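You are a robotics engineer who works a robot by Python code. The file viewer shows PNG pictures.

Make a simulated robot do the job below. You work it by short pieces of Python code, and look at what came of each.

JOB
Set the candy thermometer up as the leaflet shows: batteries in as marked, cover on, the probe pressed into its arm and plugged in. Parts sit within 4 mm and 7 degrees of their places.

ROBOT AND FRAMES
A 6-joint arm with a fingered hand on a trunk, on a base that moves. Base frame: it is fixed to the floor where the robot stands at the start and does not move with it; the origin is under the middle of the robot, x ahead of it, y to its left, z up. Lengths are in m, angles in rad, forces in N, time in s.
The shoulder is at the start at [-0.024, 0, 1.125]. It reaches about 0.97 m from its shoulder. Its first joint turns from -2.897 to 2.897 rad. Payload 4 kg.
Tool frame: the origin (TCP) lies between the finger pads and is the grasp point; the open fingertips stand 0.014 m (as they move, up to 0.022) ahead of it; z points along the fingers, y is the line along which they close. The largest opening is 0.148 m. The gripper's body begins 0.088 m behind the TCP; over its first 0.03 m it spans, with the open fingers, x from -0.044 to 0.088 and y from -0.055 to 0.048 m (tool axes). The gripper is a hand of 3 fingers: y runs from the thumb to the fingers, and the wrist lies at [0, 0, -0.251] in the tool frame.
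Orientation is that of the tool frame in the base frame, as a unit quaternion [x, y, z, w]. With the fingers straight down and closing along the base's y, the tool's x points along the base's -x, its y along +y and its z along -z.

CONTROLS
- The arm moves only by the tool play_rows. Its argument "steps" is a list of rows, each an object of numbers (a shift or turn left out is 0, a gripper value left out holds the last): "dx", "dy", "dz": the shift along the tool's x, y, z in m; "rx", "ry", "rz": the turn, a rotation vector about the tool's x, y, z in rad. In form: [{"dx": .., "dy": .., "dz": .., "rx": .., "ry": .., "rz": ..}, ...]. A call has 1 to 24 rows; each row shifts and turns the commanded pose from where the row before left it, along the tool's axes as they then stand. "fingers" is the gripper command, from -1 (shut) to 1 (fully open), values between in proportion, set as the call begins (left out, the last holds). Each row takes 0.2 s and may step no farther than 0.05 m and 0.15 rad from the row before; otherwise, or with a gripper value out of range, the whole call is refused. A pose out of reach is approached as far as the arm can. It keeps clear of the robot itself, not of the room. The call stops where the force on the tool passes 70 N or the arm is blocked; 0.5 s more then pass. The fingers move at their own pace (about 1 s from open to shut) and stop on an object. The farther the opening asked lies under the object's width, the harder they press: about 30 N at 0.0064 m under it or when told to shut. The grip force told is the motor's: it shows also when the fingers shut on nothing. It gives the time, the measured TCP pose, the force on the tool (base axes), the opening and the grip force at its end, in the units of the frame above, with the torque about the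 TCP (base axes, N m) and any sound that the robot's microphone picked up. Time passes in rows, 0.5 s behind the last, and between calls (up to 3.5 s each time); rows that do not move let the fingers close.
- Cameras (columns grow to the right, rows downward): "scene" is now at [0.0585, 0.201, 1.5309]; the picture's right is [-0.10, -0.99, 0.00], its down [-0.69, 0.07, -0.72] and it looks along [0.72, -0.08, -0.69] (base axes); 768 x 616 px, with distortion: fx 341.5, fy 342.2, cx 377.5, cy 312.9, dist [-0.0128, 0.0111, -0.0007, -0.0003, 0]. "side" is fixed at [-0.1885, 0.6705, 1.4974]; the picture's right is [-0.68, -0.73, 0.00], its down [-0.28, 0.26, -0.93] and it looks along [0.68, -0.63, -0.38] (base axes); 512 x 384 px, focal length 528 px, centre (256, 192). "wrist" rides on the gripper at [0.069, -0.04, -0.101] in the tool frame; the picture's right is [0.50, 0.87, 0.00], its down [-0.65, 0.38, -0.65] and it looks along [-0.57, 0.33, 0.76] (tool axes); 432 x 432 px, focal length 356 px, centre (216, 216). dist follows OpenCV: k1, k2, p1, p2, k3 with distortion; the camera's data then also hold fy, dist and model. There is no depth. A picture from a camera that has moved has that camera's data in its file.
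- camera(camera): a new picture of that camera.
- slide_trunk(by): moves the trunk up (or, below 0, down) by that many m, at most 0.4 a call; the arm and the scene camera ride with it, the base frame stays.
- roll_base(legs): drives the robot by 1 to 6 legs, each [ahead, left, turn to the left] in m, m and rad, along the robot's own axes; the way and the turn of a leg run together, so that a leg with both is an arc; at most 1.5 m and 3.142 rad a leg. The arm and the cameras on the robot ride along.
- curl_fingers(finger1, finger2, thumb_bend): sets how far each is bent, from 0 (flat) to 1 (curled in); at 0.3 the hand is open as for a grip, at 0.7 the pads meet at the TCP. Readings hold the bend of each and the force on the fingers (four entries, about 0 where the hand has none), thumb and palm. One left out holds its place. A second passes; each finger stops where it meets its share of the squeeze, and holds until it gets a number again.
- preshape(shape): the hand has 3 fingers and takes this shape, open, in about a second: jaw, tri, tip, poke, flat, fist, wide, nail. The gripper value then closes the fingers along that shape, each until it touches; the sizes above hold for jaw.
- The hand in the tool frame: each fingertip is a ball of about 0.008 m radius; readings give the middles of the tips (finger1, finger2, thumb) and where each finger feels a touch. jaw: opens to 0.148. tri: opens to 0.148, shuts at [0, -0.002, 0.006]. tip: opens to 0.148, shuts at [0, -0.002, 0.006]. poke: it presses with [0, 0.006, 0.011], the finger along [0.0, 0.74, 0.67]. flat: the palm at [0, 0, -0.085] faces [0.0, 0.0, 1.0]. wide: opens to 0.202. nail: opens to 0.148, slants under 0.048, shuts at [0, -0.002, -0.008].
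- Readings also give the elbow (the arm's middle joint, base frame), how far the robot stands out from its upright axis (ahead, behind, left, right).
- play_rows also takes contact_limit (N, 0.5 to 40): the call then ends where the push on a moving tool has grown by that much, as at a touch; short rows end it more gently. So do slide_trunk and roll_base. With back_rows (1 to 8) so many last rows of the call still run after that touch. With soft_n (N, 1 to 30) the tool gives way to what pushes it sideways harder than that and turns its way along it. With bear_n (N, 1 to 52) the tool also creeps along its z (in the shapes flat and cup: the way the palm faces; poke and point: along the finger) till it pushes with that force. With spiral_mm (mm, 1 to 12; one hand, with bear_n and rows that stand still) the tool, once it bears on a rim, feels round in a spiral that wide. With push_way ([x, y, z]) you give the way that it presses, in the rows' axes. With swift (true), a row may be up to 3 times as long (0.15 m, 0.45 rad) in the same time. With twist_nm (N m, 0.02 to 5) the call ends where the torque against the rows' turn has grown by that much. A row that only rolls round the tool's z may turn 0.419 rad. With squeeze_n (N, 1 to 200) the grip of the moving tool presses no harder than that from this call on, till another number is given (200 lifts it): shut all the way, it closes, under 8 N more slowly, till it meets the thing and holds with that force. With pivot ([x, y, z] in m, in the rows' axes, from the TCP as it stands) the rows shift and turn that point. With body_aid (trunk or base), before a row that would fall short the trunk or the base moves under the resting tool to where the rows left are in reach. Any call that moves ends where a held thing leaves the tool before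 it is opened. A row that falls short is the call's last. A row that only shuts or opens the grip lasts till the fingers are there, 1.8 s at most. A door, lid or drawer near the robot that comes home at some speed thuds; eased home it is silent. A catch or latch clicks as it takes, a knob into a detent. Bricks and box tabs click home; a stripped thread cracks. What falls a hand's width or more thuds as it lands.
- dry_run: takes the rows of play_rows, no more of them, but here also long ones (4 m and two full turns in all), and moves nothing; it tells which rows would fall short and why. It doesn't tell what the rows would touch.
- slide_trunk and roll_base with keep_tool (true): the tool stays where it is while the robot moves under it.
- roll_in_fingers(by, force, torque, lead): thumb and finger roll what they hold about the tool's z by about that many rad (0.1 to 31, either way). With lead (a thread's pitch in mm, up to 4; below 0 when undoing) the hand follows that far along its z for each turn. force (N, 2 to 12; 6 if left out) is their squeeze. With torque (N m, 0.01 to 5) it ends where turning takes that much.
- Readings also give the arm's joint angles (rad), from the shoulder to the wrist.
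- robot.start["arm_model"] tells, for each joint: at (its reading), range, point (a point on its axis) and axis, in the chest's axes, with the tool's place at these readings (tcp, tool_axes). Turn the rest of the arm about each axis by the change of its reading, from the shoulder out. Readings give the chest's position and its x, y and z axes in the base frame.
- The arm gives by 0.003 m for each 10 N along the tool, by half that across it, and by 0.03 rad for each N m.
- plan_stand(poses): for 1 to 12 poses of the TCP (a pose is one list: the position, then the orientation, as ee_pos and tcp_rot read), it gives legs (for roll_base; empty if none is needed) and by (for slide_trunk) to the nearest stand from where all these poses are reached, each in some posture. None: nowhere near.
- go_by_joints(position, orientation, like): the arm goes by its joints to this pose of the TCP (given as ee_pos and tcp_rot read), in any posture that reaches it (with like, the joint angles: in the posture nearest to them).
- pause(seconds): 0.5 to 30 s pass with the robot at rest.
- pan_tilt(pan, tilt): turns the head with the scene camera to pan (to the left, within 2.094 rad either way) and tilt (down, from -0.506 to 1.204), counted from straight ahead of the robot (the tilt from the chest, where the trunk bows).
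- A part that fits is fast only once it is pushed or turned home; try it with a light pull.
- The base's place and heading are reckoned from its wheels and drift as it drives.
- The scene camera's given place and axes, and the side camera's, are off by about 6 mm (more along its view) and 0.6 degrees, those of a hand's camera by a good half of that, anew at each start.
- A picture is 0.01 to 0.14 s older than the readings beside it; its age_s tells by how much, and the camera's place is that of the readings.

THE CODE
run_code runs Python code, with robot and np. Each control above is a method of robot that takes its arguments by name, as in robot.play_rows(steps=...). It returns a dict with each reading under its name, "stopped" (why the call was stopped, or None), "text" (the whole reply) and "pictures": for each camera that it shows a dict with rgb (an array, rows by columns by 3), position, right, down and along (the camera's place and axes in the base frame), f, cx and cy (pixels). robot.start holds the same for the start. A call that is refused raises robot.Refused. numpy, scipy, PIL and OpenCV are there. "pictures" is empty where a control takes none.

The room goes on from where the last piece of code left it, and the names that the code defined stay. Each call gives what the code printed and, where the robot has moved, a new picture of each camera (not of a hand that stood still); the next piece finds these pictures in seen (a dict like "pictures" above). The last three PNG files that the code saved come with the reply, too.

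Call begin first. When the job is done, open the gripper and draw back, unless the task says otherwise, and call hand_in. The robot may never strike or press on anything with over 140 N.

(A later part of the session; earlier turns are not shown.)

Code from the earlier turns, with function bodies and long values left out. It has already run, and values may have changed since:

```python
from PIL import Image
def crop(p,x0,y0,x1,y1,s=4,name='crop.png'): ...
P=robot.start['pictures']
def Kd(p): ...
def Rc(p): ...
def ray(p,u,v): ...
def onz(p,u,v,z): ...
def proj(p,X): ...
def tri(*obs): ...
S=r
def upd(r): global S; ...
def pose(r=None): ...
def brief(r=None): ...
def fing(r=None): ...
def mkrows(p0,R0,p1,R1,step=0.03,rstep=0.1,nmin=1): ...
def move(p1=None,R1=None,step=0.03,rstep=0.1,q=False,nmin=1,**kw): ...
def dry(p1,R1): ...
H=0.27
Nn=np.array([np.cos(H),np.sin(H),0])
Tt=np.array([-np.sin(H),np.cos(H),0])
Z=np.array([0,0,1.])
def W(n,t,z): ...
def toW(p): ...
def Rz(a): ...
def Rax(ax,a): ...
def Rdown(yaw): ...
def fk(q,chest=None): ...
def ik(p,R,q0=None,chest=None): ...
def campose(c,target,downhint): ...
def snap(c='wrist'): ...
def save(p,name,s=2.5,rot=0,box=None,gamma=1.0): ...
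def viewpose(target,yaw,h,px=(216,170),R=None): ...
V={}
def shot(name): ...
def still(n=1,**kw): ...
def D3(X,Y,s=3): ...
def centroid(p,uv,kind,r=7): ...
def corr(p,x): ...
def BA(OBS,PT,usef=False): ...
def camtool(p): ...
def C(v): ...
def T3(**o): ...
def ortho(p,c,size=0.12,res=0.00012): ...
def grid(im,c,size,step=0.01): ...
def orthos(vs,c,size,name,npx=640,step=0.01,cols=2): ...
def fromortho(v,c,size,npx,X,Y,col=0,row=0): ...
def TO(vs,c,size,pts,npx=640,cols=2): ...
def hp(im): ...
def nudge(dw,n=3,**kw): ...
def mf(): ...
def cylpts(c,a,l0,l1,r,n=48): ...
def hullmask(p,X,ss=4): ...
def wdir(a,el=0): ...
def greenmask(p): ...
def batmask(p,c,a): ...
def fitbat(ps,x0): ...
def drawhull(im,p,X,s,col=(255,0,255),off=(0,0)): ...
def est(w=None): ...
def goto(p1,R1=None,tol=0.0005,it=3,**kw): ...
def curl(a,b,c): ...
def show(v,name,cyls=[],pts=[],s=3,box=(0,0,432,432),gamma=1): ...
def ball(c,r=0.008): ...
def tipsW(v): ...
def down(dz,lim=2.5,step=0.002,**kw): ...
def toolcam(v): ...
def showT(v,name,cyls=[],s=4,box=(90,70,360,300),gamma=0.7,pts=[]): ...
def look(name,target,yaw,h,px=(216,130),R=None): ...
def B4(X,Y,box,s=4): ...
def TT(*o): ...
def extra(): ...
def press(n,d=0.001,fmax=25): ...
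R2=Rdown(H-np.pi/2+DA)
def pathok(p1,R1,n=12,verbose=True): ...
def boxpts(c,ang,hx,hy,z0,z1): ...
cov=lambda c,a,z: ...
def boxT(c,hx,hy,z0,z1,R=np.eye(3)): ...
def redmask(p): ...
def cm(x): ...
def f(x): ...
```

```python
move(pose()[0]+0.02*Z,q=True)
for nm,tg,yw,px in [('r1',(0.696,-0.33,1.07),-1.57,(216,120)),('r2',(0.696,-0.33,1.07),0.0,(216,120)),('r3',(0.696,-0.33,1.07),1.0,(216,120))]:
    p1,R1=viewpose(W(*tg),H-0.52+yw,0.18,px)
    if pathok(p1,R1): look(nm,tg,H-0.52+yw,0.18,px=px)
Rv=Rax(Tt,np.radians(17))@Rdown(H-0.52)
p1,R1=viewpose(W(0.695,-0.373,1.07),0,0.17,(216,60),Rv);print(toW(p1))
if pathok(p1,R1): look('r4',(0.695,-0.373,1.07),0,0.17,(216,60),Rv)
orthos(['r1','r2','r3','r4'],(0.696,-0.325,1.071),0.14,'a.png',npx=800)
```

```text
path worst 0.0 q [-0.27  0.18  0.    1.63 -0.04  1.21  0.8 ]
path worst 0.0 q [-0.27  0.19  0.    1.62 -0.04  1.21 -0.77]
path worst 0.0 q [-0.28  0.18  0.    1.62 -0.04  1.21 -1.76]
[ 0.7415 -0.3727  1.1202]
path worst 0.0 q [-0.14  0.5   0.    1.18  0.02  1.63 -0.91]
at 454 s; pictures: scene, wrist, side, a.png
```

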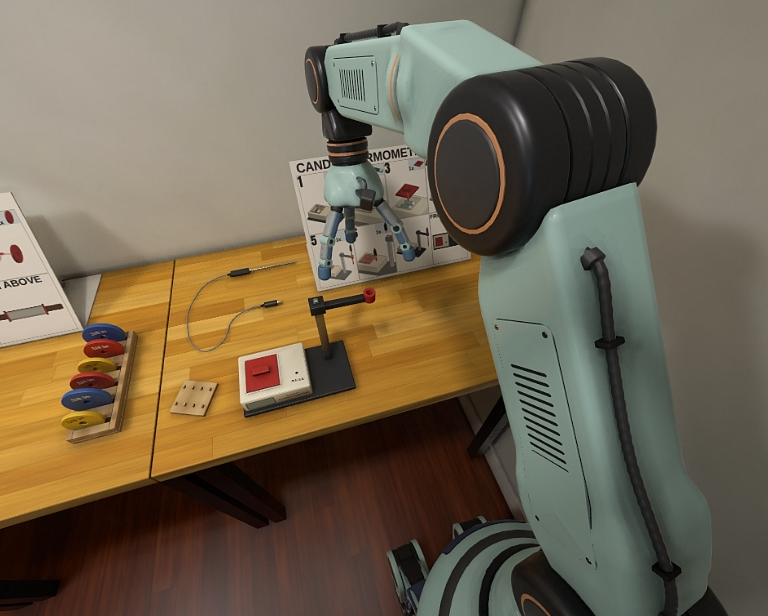

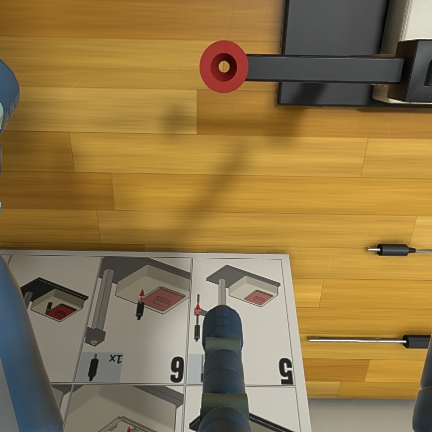

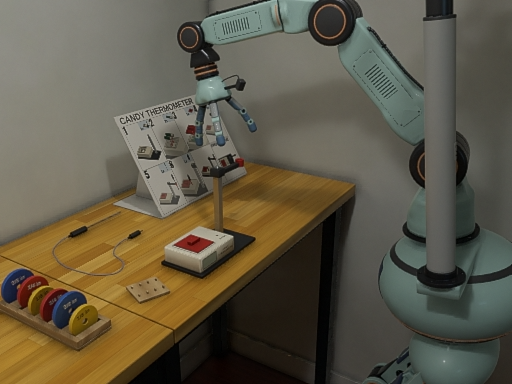

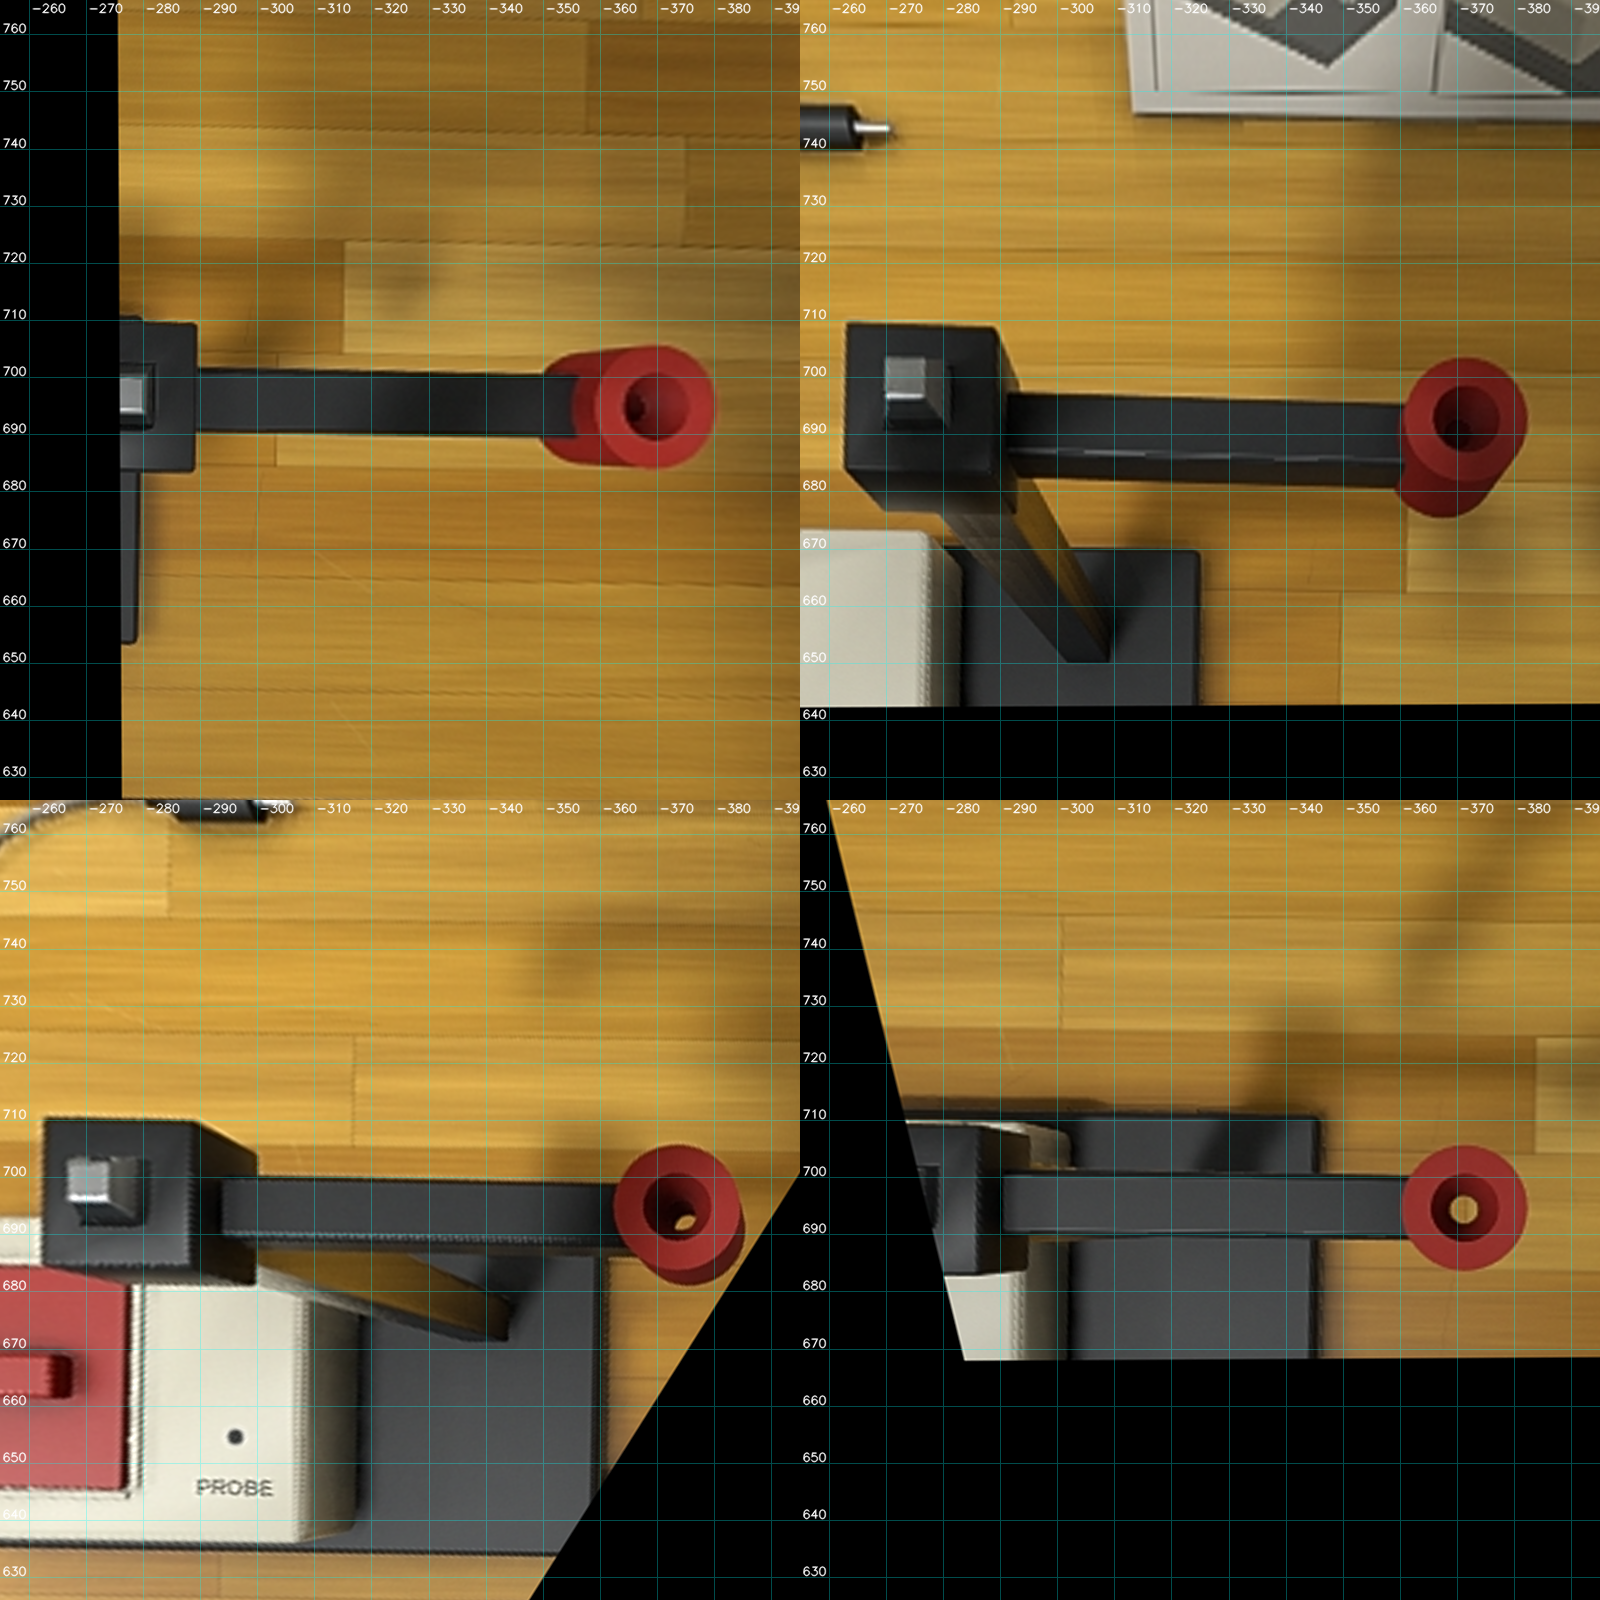

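```python
vs=['r1','r2','r3','r4'];c=(0.696,-0.325,1.071)
RING,e=TO(vs,c,0.14,[(656,406),(1466,419),(677,1206),(1464,1207)],npx=800);print('ring',RING,e)
print('hub corner',TO(vs,c,0.14,[(196,324),(997,329),(193,1121)],npx=800))
move(W(0.66,-0.42,1.19),Rdown(H-0.52-0.6),q=True)
upd(robot.roll_base(legs=[[0.0,0.25,0],[0.04,0,0]]));brief();print(toW([*S['robot x, y, heading'][:2],0]),toW(S['chest position']),S['stands out'])
upd(robot.slide_trunk(by=-0.05));brief();print(toW(S['chest position']),S['chest axes'],S['stands out'],S['trunk travel left (down, up)'])
```

```text
ring [ 0.695  -0.3722  1.0674] [0.0002, 0.0007, 0.0011, 0.0011]
hub corner (array([ 0.7092, -0.2892,  1.071 ]), [0.0001, 0.0007, 0.0007])
t 459.6 p [0.7198 0.0243 1.1902] z [ 0.003  0.007 -1.   ] y [0.748 0.664 0.007] F [0.2, 0.4, -0.1] M [0.0, 0.04, 0.0] w 0.1476 g 0.0 stop None q [-0.075, 0.009, 0.0, 1.681, -0.005, 1.314, -0.38]
[ 0.2904 -0.1958  0.    ] [ 0.2365 -0.1984  1.1297] [0.492, 0.277, 0.352, 0.26]
t 460.9 p [0.7209 0.0244 1.142 ] z [ 0.003  0.007 -1.   ] y [0.748 0.664 0.007] F [-0.4, -0.2, 0.1] M [-0.01, -0.04, -0.01] w 0.1476 g 0.0 stop None q [-0.079, -0.002, 0.0, 1.639, -0.009, 1.328, -0.379]
[ 0.2253 -0.1983  1.078 ] [[0.9505, 0.2609, -0.1686], [-0.2647, 0.9643, 0.0], [0.1626, 0.0446, 0.9857]] [0.492, 0.302, 0.352, 0.26] [-0.225, 0.092]
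at 461 s; pictures: scene, wrist, side
```

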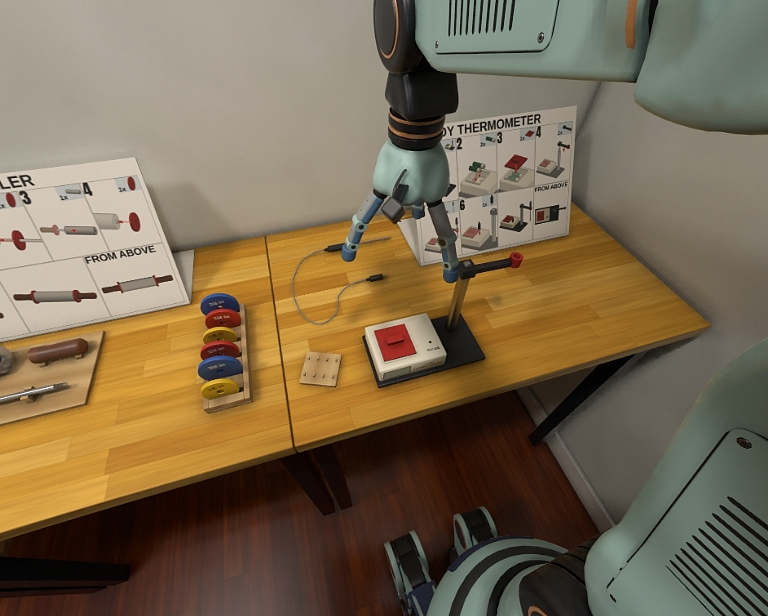

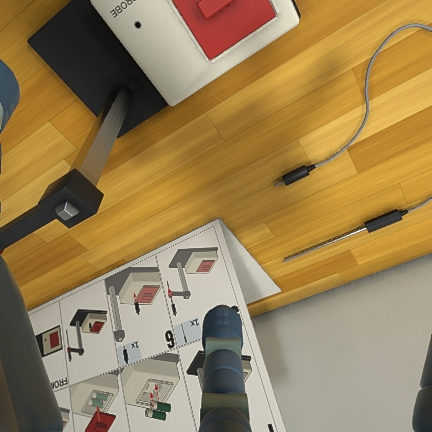

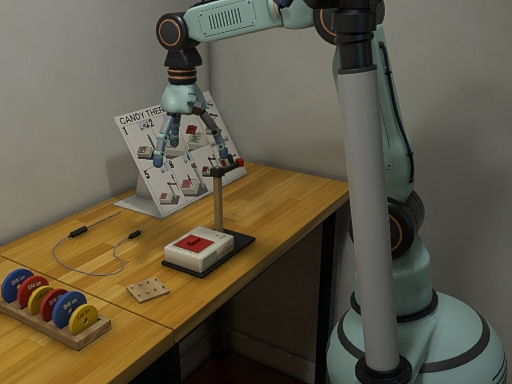

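```python
def axdist(p,uv,Sx):
    o,r=ray(p,*uv);a=np.array(Sx['chest axes'][2]);c=np.array(Sx['chest position'])
    nrm=np.cross(r,a);nrm/=np.linalg.norm(nrm);A=np.array([r,-a,nrm]).T;s=np.linalg.solve(A,c-o)
    return abs(s[2]).round(3),toW(o+r*s[0]),toW(c+a*s[1])
print(axdist(P['side'],(379,280),V['r4']['S']));print(axdist(P['side'],(328,360),S))
print(axdist(C('d3'),D3(295,50),V['d3']['S']),axdist(C('d3'),D3(884,20),V['d3']['S']))
print(axdist(C('q3'),(174,305),V['q3']['S']))
upd(robot.slide_trunk(by=0.09));brief();print(toW(S['chest position']),S['chest axes'],S['stands out'],S['trunk travel left (down, up)'])
def chestat(dn,dt):
    c=dict(S);c['chest position']=list(np.array(S['chest position'])+dn*Nn+dt*Tt);return c
for dn in(0,0.03,0.05,0.07):
    for tilt in(0,8):
        print(dn,tilt,ik(W(1.029,-0.11,0.8955),Rax(Tt,-np.radians(tilt))@R2,[0,1,0,0.7,0,1.2,0.2],chestat(dn,0.02)))
```

```text
(np.float64(0.176), array([ 0.3199, -0.3893,  0.8198]), array([ 0.1567, -0.4514,  0.8416]))
(np.float64(0.172), array([ 0.3262, -0.1153,  0.7733]), array([ 0.1775, -0.1982,  0.7987]))
(np.float64(0.164), array([ 0.2157, -0.3969,  0.8699]), array([ 0.1406, -0.2514,  0.8799])) (np.float64(0.166), array([ 0.148 , -0.0859,  0.8769]), array([ 0.1403, -0.2514,  0.878 ]))
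(np.float64(0.168), array([ 0.2558, -0.5824,  0.7891]), array([ 0.1517, -0.4513,  0.803 ]))
t 462.5 p [0.7188 0.0238 1.2297] z [ 0.003  0.007 -1.   ] y [0.748 0.664 0.007] F [0.0, -0.4, 0.1] M [0.0, -0.05, -0.01] w 0.1476 g 0.0 stop None q [-0.075, 0.023, 0.0, 1.747, 0.0, 1.292, -0.382]
[ 0.251  -0.1996  1.1697] [[0.962, 0.264, -0.0703], [-0.2647, 0.9643, 0.0], [0.0678, 0.0186, 0.9975]] [0.49, 0.26, 0.352, 0.26] [-0.315, 0.002]
0 0 (array([-0.0951,  1.4294,  0.    ,  0.2109, -0.0069,  1.3637,  0.111 ]), 0.017341627483848706)
0 8 (array([-0.0995,  1.3002,  0.    ,  0.487 , -0.0225,  1.1456,  0.1219]), 2.8844701660357224e-11)
0.03 0 (array([-0.0989,  1.3563,  0.    ,  0.3627, -0.0072,  1.3527,  0.1155]), 1.3286107626926085e-11)
0.03 8 (array([-0.1038,  1.1273,  0.    ,  0.8511, -0.0262,  0.9546,  0.1319]), 8.282090598637973e-09)
0.05 0 (array([-0.1017,  1.1928,  0.    ,  0.7053, -0.0078,  1.1736,  0.1196]), 7.472816925866909e-13)
0.05 8 (array([-0.1068,  1.0536,  0.    ,  1.0076, -0.0287,  0.8718,  0.1382]), 7.512281450099933e-12)
0.07 0 (array([-0.1046,  1.103 ,  0.    ,  0.8949, -0.0084,  1.0738,  0.1235]), 1.7377493268669867e-08)
0.07 8 (array([-0.11  ,  0.9921,  0.    ,  1.1392, -0.0315,  0.8019,  0.1448]), 4.015357874630229e-11)
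at 462 s; pictures: scene, wrist, side
```

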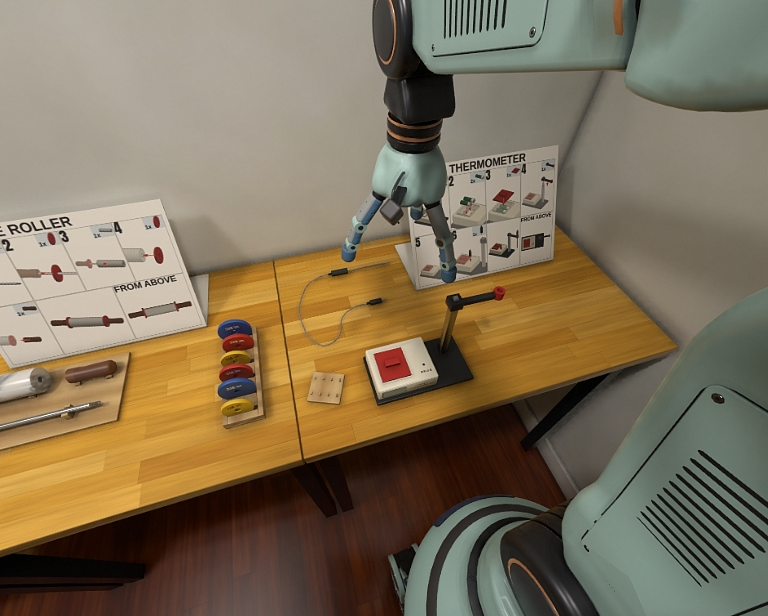

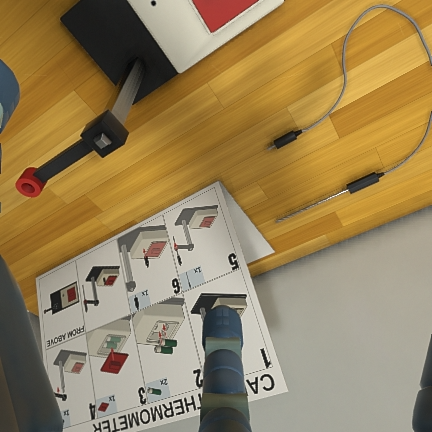

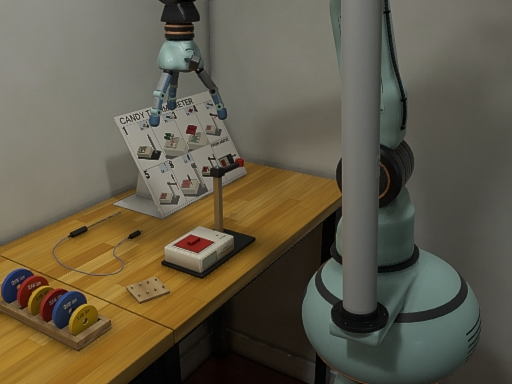

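```python
upd(robot.roll_base(legs=[[0.07,0.0,0]]));brief();print(toW([*S['robot x, y, heading'][:2],0]),toW(S['chest position']),S['stands out'])
move(W(0.86,-0.10,1.10),q=True)
for nm,yw in [('p3',0.0),('p4',-1.3)]:
    tg=(1.0235,-0.12,0.888)
    p1,R1=viewpose(W(*tg),H-0.52+yw,0.21,(216,170));print(toW(p1))
    if pathok(p1,R1): look(nm,tg,H-0.52+yw,0.21,px=(216,170))
orthos(['p3','p4'],(1.0235,-0.16,0.888),0.22,'a.png',npx=900)
brief()
```

```text
t 463.9 p [0.7893 0.0427 1.2314] z [ 0.003  0.007 -1.   ] y [0.748 0.664 0.007] F [0.3, 0.9, -0.4] M [0.0, 0.04, -0.01] w 0.1476 g 0.1 stop None q [-0.075, 0.023, 0.0, 1.742, 0.0, 1.295, -0.382]
[ 0.3601 -0.198   0.    ] [ 0.323  -0.1994  1.1689] [0.493, 0.26, 0.352, 0.26]
[ 0.9877 -0.1199  0.9624]
path worst 0.0 q [-0.13  0.87  0.    1.17 -0.01  1.03 -0.92]
[ 1.014  -0.0855  0.9624]
path worst 0.0 q [-0.17  0.97  0.    0.96 -0.01  1.14  0.43]
t 472.1 p [0.9994 0.1871 0.9606] z [ 0.001  0.004 -1.   ] y [1.    0.017 0.001] F [0.9, -0.7, -0.6] M [-0.01, -0.01, -0.04] w 0.1476 g 0.0 stop None q [-0.171, 0.962, 0.0, 0.983, -0.009, 1.122, 0.428]
    mean force: [0.24, -0.25, 0.28] | joints allow a turn about the tool's z of: [2.443, -3.316]
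at 472 s; pictures: scene, wrist, side, a.png
```

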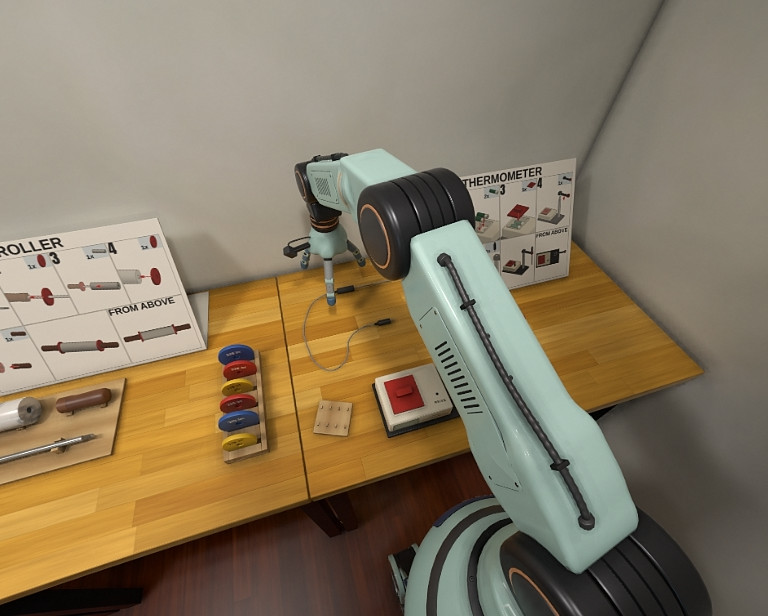

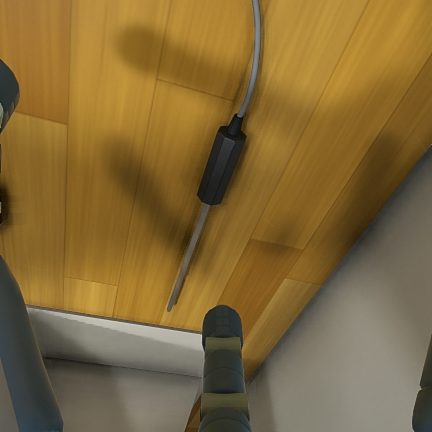

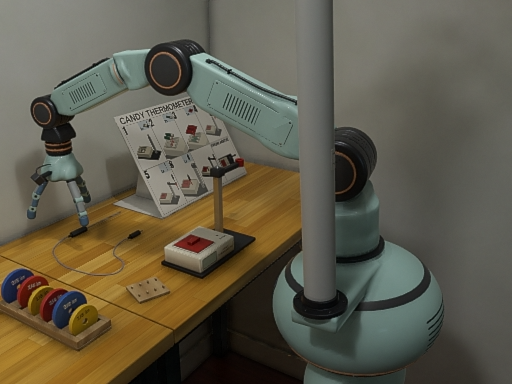

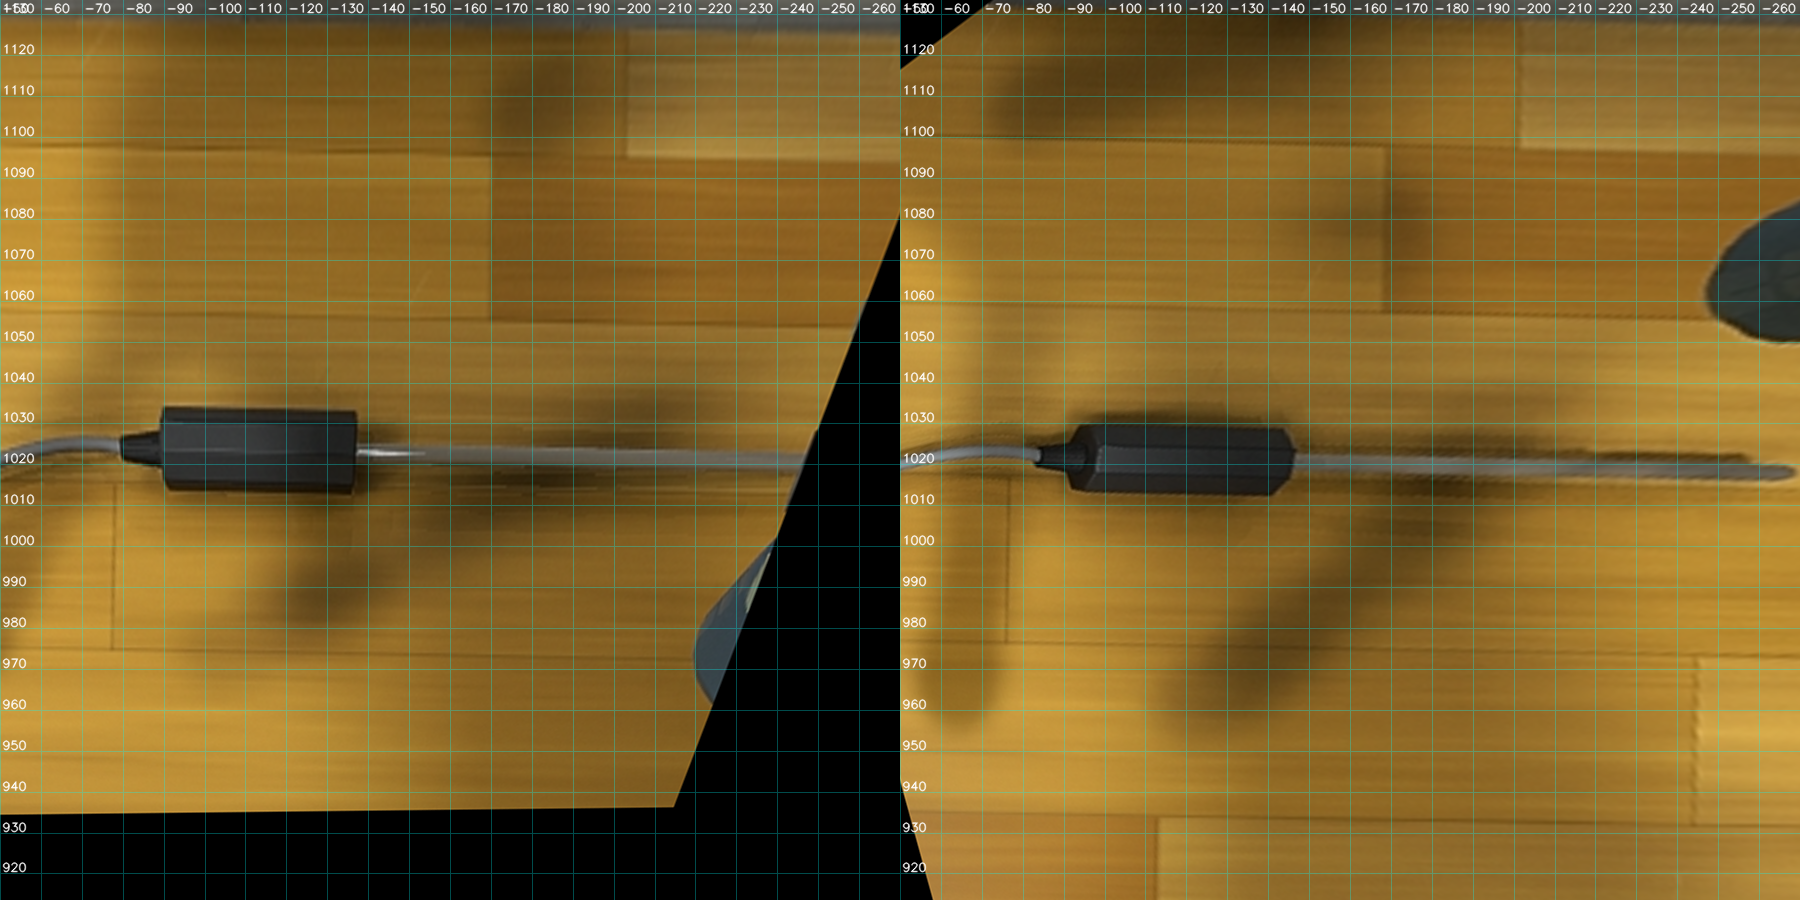

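```python
vs=['p3','p4'];c=(1.0235,-0.16,0.888)
print('relief',TO(vs,c,0.22,[(121,447),(1037,457)],npx=900))
print('rear',TO(vs,c,0.22,[(161,449),(1080,460)],npx=900))
print('tip',tri((C('p4'),*fromortho('p4',c,0.22,900,1794,471,1,0)),(C('p1'),*D3(1014,447))))
im=np.hstack([show('p3',None,s=9,box=(170,130,280,220),gamma=0.5),show('p4',None,s=8.1818,box=(175,105,275,215),gamma=0.5)[:810]]);Image.fromarray(im).save('a.png')
```

```text
relief (array([ 1.0205, -0.0809,  0.8939]), [0.0001, 0.0001])
rear (array([ 1.0196, -0.0906,  0.8948]), [0.0002, 0.0002])
tip (array([1.0489, 0.0216, 0.8929]), [0.0015, 0.0015])
at 472 s; pictures: a.png
```

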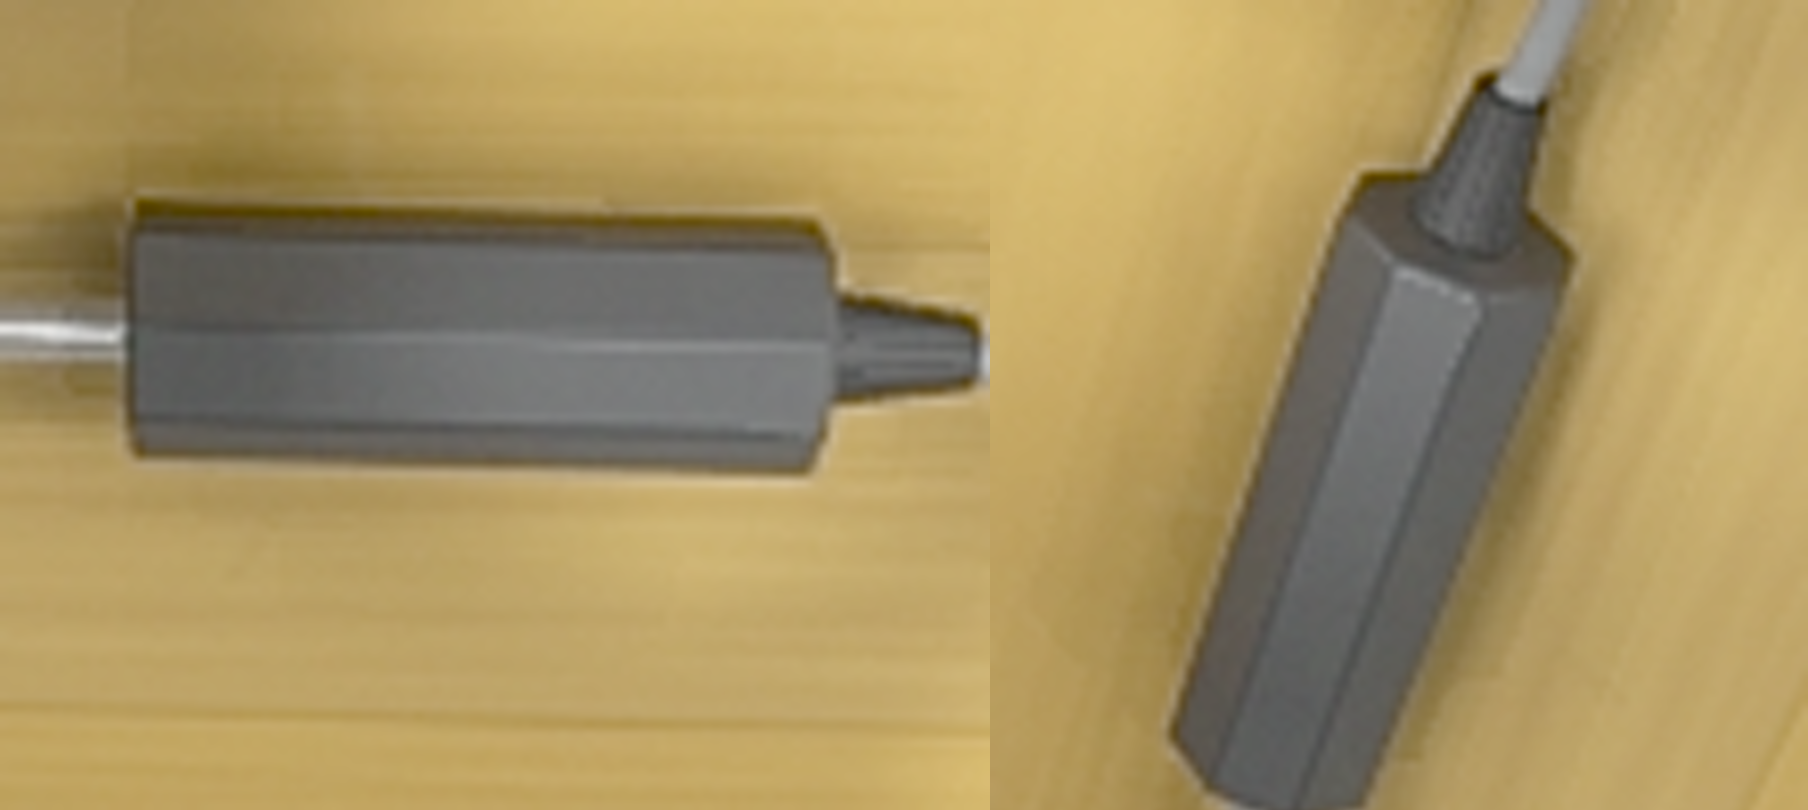

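```python
PH=np.array([1.0202,-0.110,0.892]);pa=np.radians(-91.2)
Rp=Rdown(H+pa)
still(4,fingers=-0.5,squeeze_n=22);curl(0.635,0.635,0.585)
pp=W(*PH)-Rp@np.array([0,-0.008,0.006])
goto(pp+0.025*Z,Rp,step=0.012)
shot('p5')
down(0.034,step=0.0015,lim=2);fing();print(S.get('touch'))
shot('p6')
hc=cylpts(W(*PH),wdir(pa),-0.0195,0.026,0.008)
im=np.hstack([show(v,None,[hc],s=4,box=(80,70,310,340),gamma=0.6) for v in('p5','p6')]);Image.fromarray(im).save('a.png')
```

```text
bend [0.63, 0.63, 0.58] ff [0.0, 0.1, 0.0, 0.0, 0.1, 0.1] tips [[0.0176, 0.0096, 0.0066], [-0.018, 0.0097, 0.006], [-0.0004, -0.0302, 0.0062]]
w 0.0291 g 0.2 [0.3, 0.4, -0.7] None
at [ 1.0279 -0.1115  0.9231] err mm [ 0.3  1.3 -0.1] rot 0.0073 F [0.1, 0.2, 0.5]
down -> [ 1.0273 -0.1128  0.8956] F [-0.06  0.17 -0.02] M [0.0, 0.01, 0.0] stop stopped in row 21: the force on the tool changed by as much  []
bend [0.63, 0.63, 0.58] ff [0.0, 0.1, 0.1, 0.0, 0.0, 0.1] tips [[0.0176, 0.0096, 0.0066], [-0.0189, 0.0107, 0.0061], [-0.0004, -0.0302, 0.0062]]
None
at 484 s; pictures: scene, wrist, side, a.png
```

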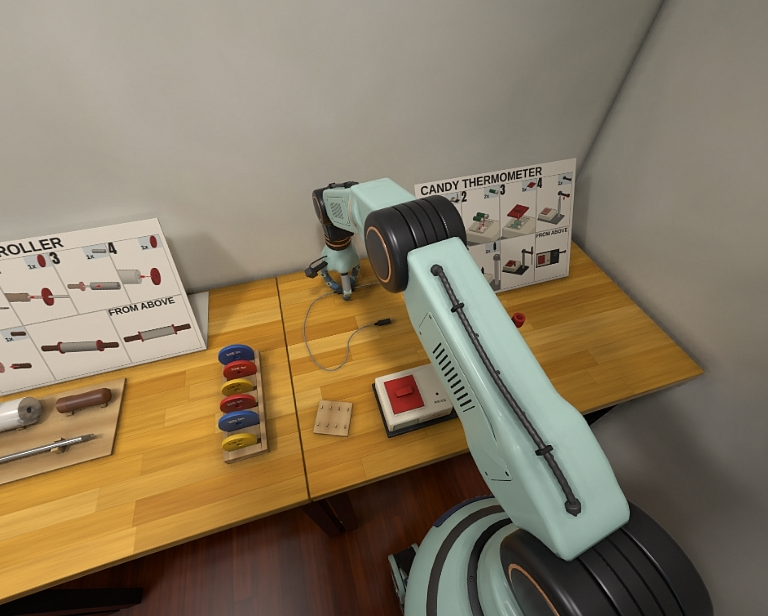

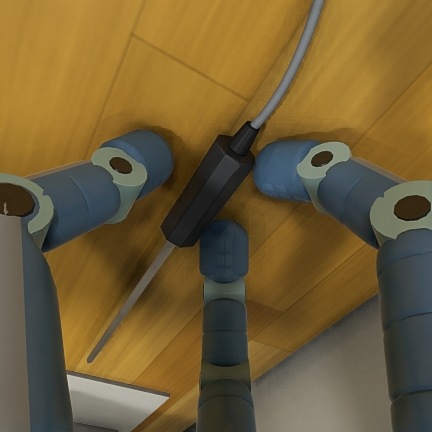

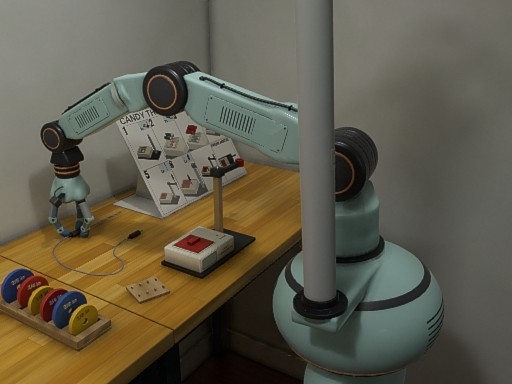

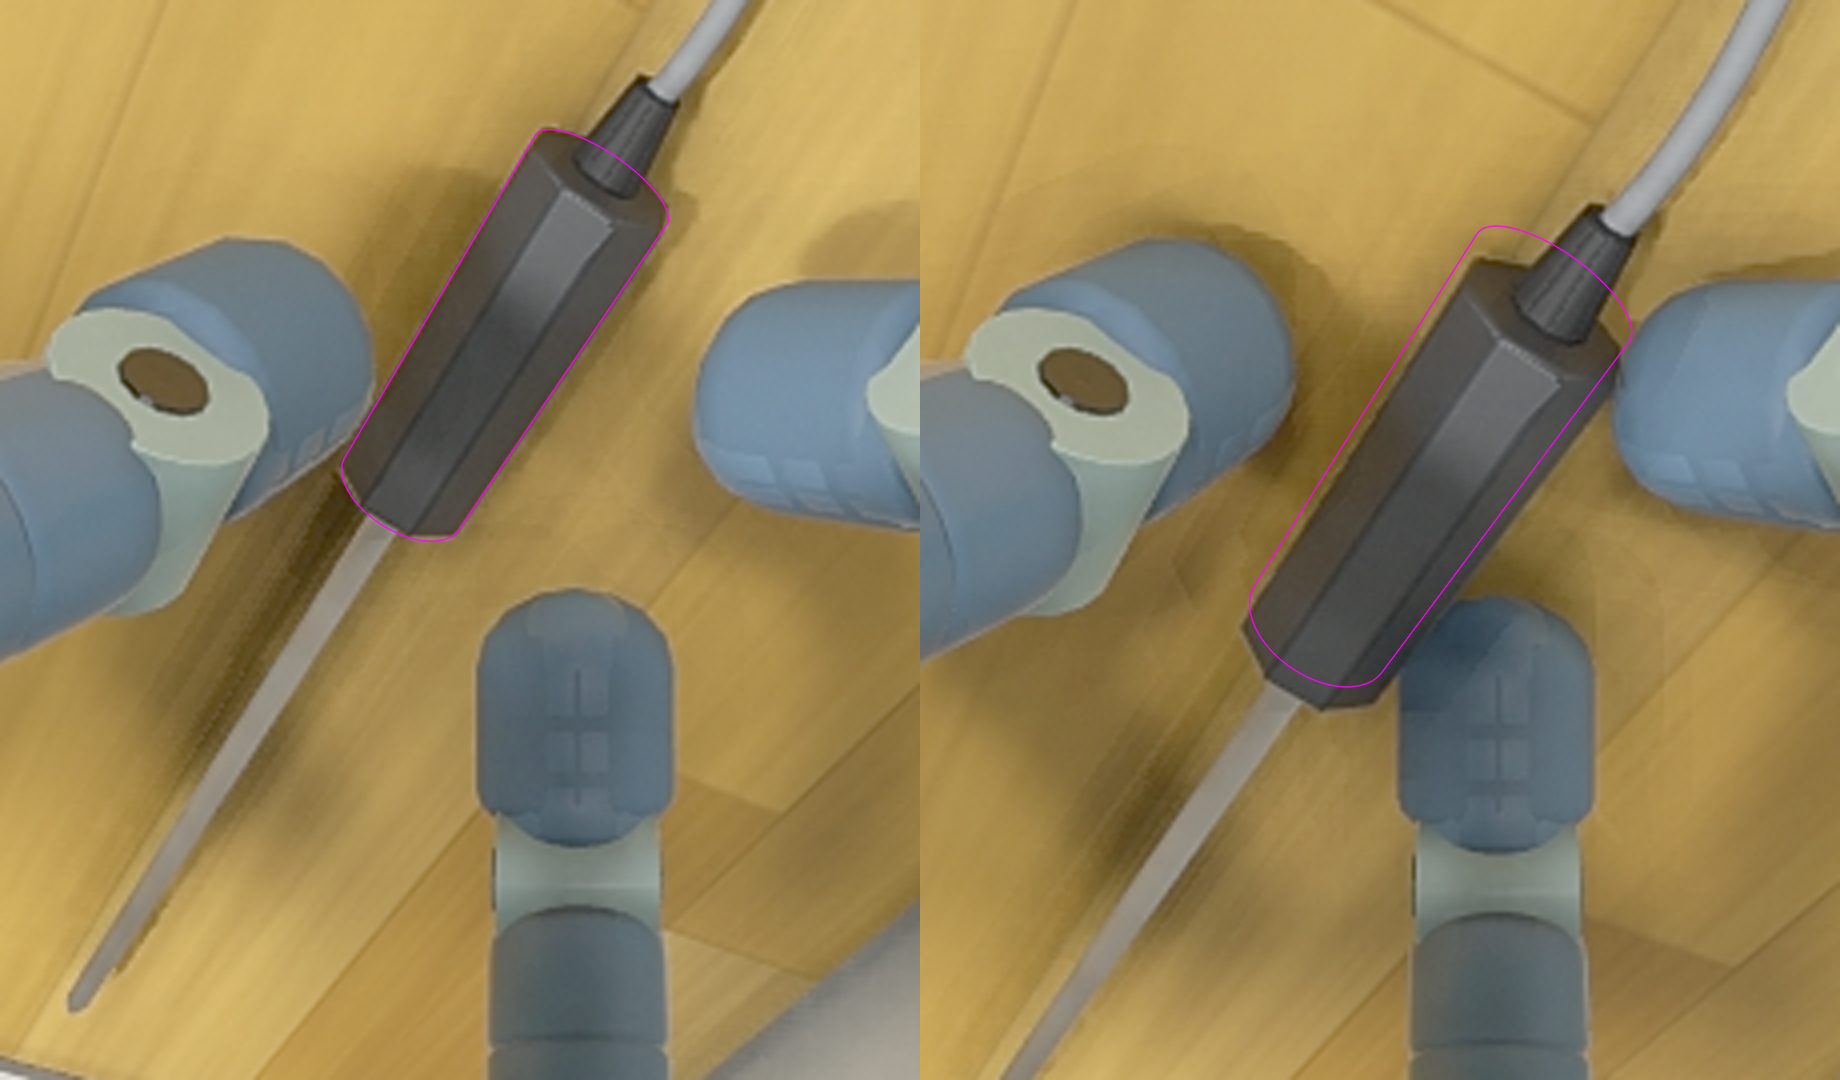

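```python
b=(80,70)
for nm,a4,a5,a6,a3 in [('relief',(1520-990,97),(660,92),(697,222),(980,353)),('topL',(1398-990,268),(567,193),(583,341),(835,345)),('topR',(1480-990,300),(613,224),(637,380),(830,438))]:
    o4=('p4',B4(*a4,(175,105),8.1818));o5=('p5',B4(*a5,b));o6=('p6',B4(*a6,b));o3=('p3',B4(*a3,(170,130),9))
    print(nm,TT(o3,o4,o5),TT(o3,o4,o5,o6))
print(toW(camtool(V['p5'])[0]),toW(camtool(V['p6'])[0]))
im=show('p6',None,s=4,box=(40,120,300,400),gamma=0.6);Image.fromarray(im).save('a.png')
crop(P['side'],55,200,135,250,14,'b.png')
```

```text
relief (array([ 1.0209, -0.0805,  0.8935]), [0.0004, 0.0011, 0.0009]) (array([ 1.0208, -0.0808,  0.8943]), [0.0008, 0.0007, 0.0014, 0.0013])
topL (array([ 1.0162, -0.0911,  0.8998]), [0.0003, 0.0008, 0.0007]) (array([ 1.016 , -0.0913,  0.9008]), [0.0007, 0.0002, 0.0012, 0.0014])
topR (array([ 1.0214, -0.091 ,  0.902 ]), [0.0001, 0.0006, 0.0007]) (array([ 1.0211, -0.0912,  0.903 ]), [0.0004, 0.0002, 0.0013, 0.0015])
[ 1.028  -0.1098  0.923 ] [ 1.0278 -0.1128  0.8964]
at 484 s; pictures: a.png, b.png
```

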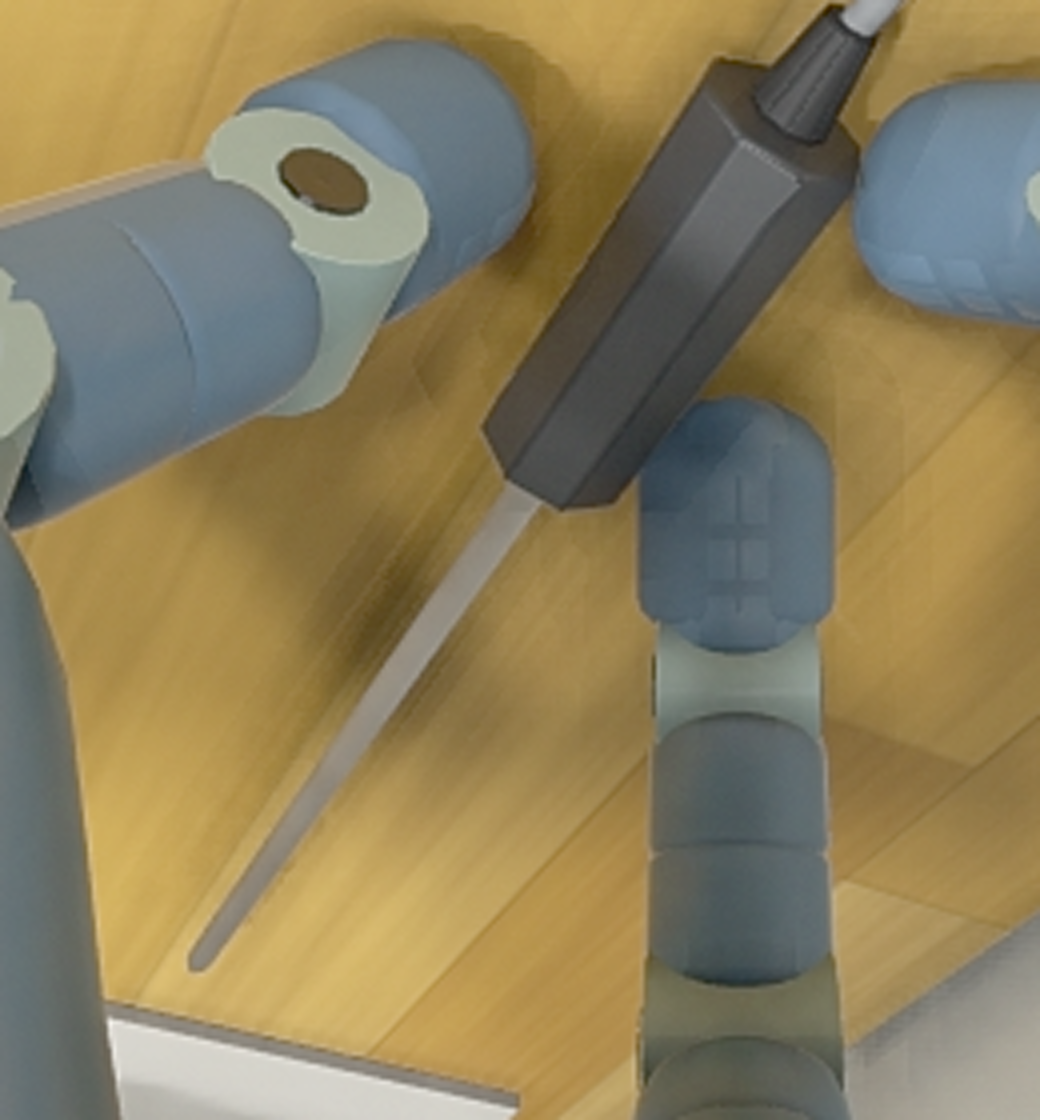

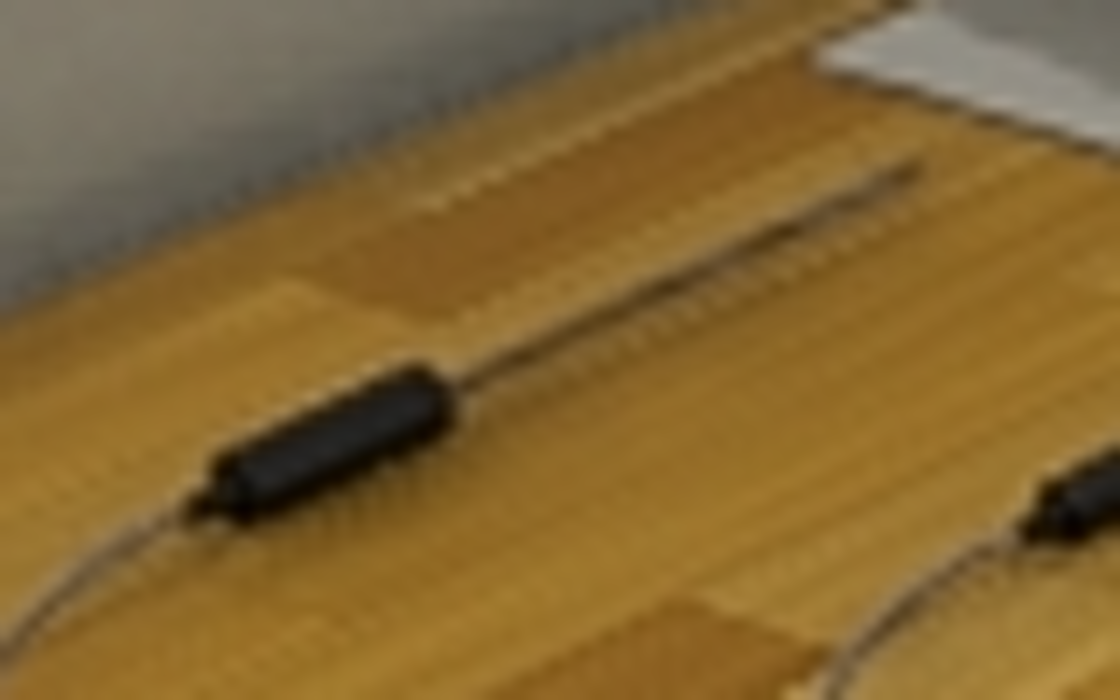

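```python
nudge(0.0025*Z-0.001*Nn+0.001*Tt,2);print(toW(est()[0]))
curl(0.672,0.672,0.665);still(4);fing();print(S.get('touch'),mf())
shot('p7')
down(-0.02,lim=12,step=0.003);fing();print(S.get('touch'))
shot('p8')
im=np.hstack([showT(v,None,s=3.5,box=(50,100,310,400),gamma=0.6) for v in('p7','p8')]);Image.fromarray(im).save('a.png')
```

```text
[ 1.0254 -0.1115  0.8972]
bend [0.65, 0.66, 0.66] ff [9.2, 9.3, 0.0, 0.0, 18.0, 0.0] tips [[0.0119, 0.0092, 0.0071], [-0.0122, 0.0092, 0.0067], [-0.0001, -0.0165, 0.0067]]
w 0.0142 g 18.1 [0.9, 0.2, 2.0] None
bend [0.66, 0.66, 0.66] ff [9.3, 9.3, 0.0, 0.0, 18.3, 0.0] tips [[0.0131, 0.0087, 0.007], [-0.0122, 0.0092, 0.0067], [-0.0003, -0.0183, 0.0067]]
[[0.0134, 0.0035, 0.0077], [-0.0118, 0.0032, 0.008], [-0.0002, -0.013, 0.0062]] [0.76 0.04 1.19]
down -> [ 1.0267 -0.1098  0.9178] F [ 0.15 -0.11 -0.54] M [-0.04, 0.0, 0.01] stop None []
bend [0.66, 0.66, 0.66] ff [8.9, 9.0, 0.0, 0.0, 18.5, 0.0] tips [[0.0131, 0.0087, 0.007], [-0.0122, 0.0092, 0.0067], [-0.0003, -0.0183, 0.0067]]
[[0.0132, 0.0027, 0.0084], [-0.0117, 0.0035, 0.0081], [0.0, -0.0137, 0.0073]]
at 489 s; pictures: scene, wrist, side, a.png
```

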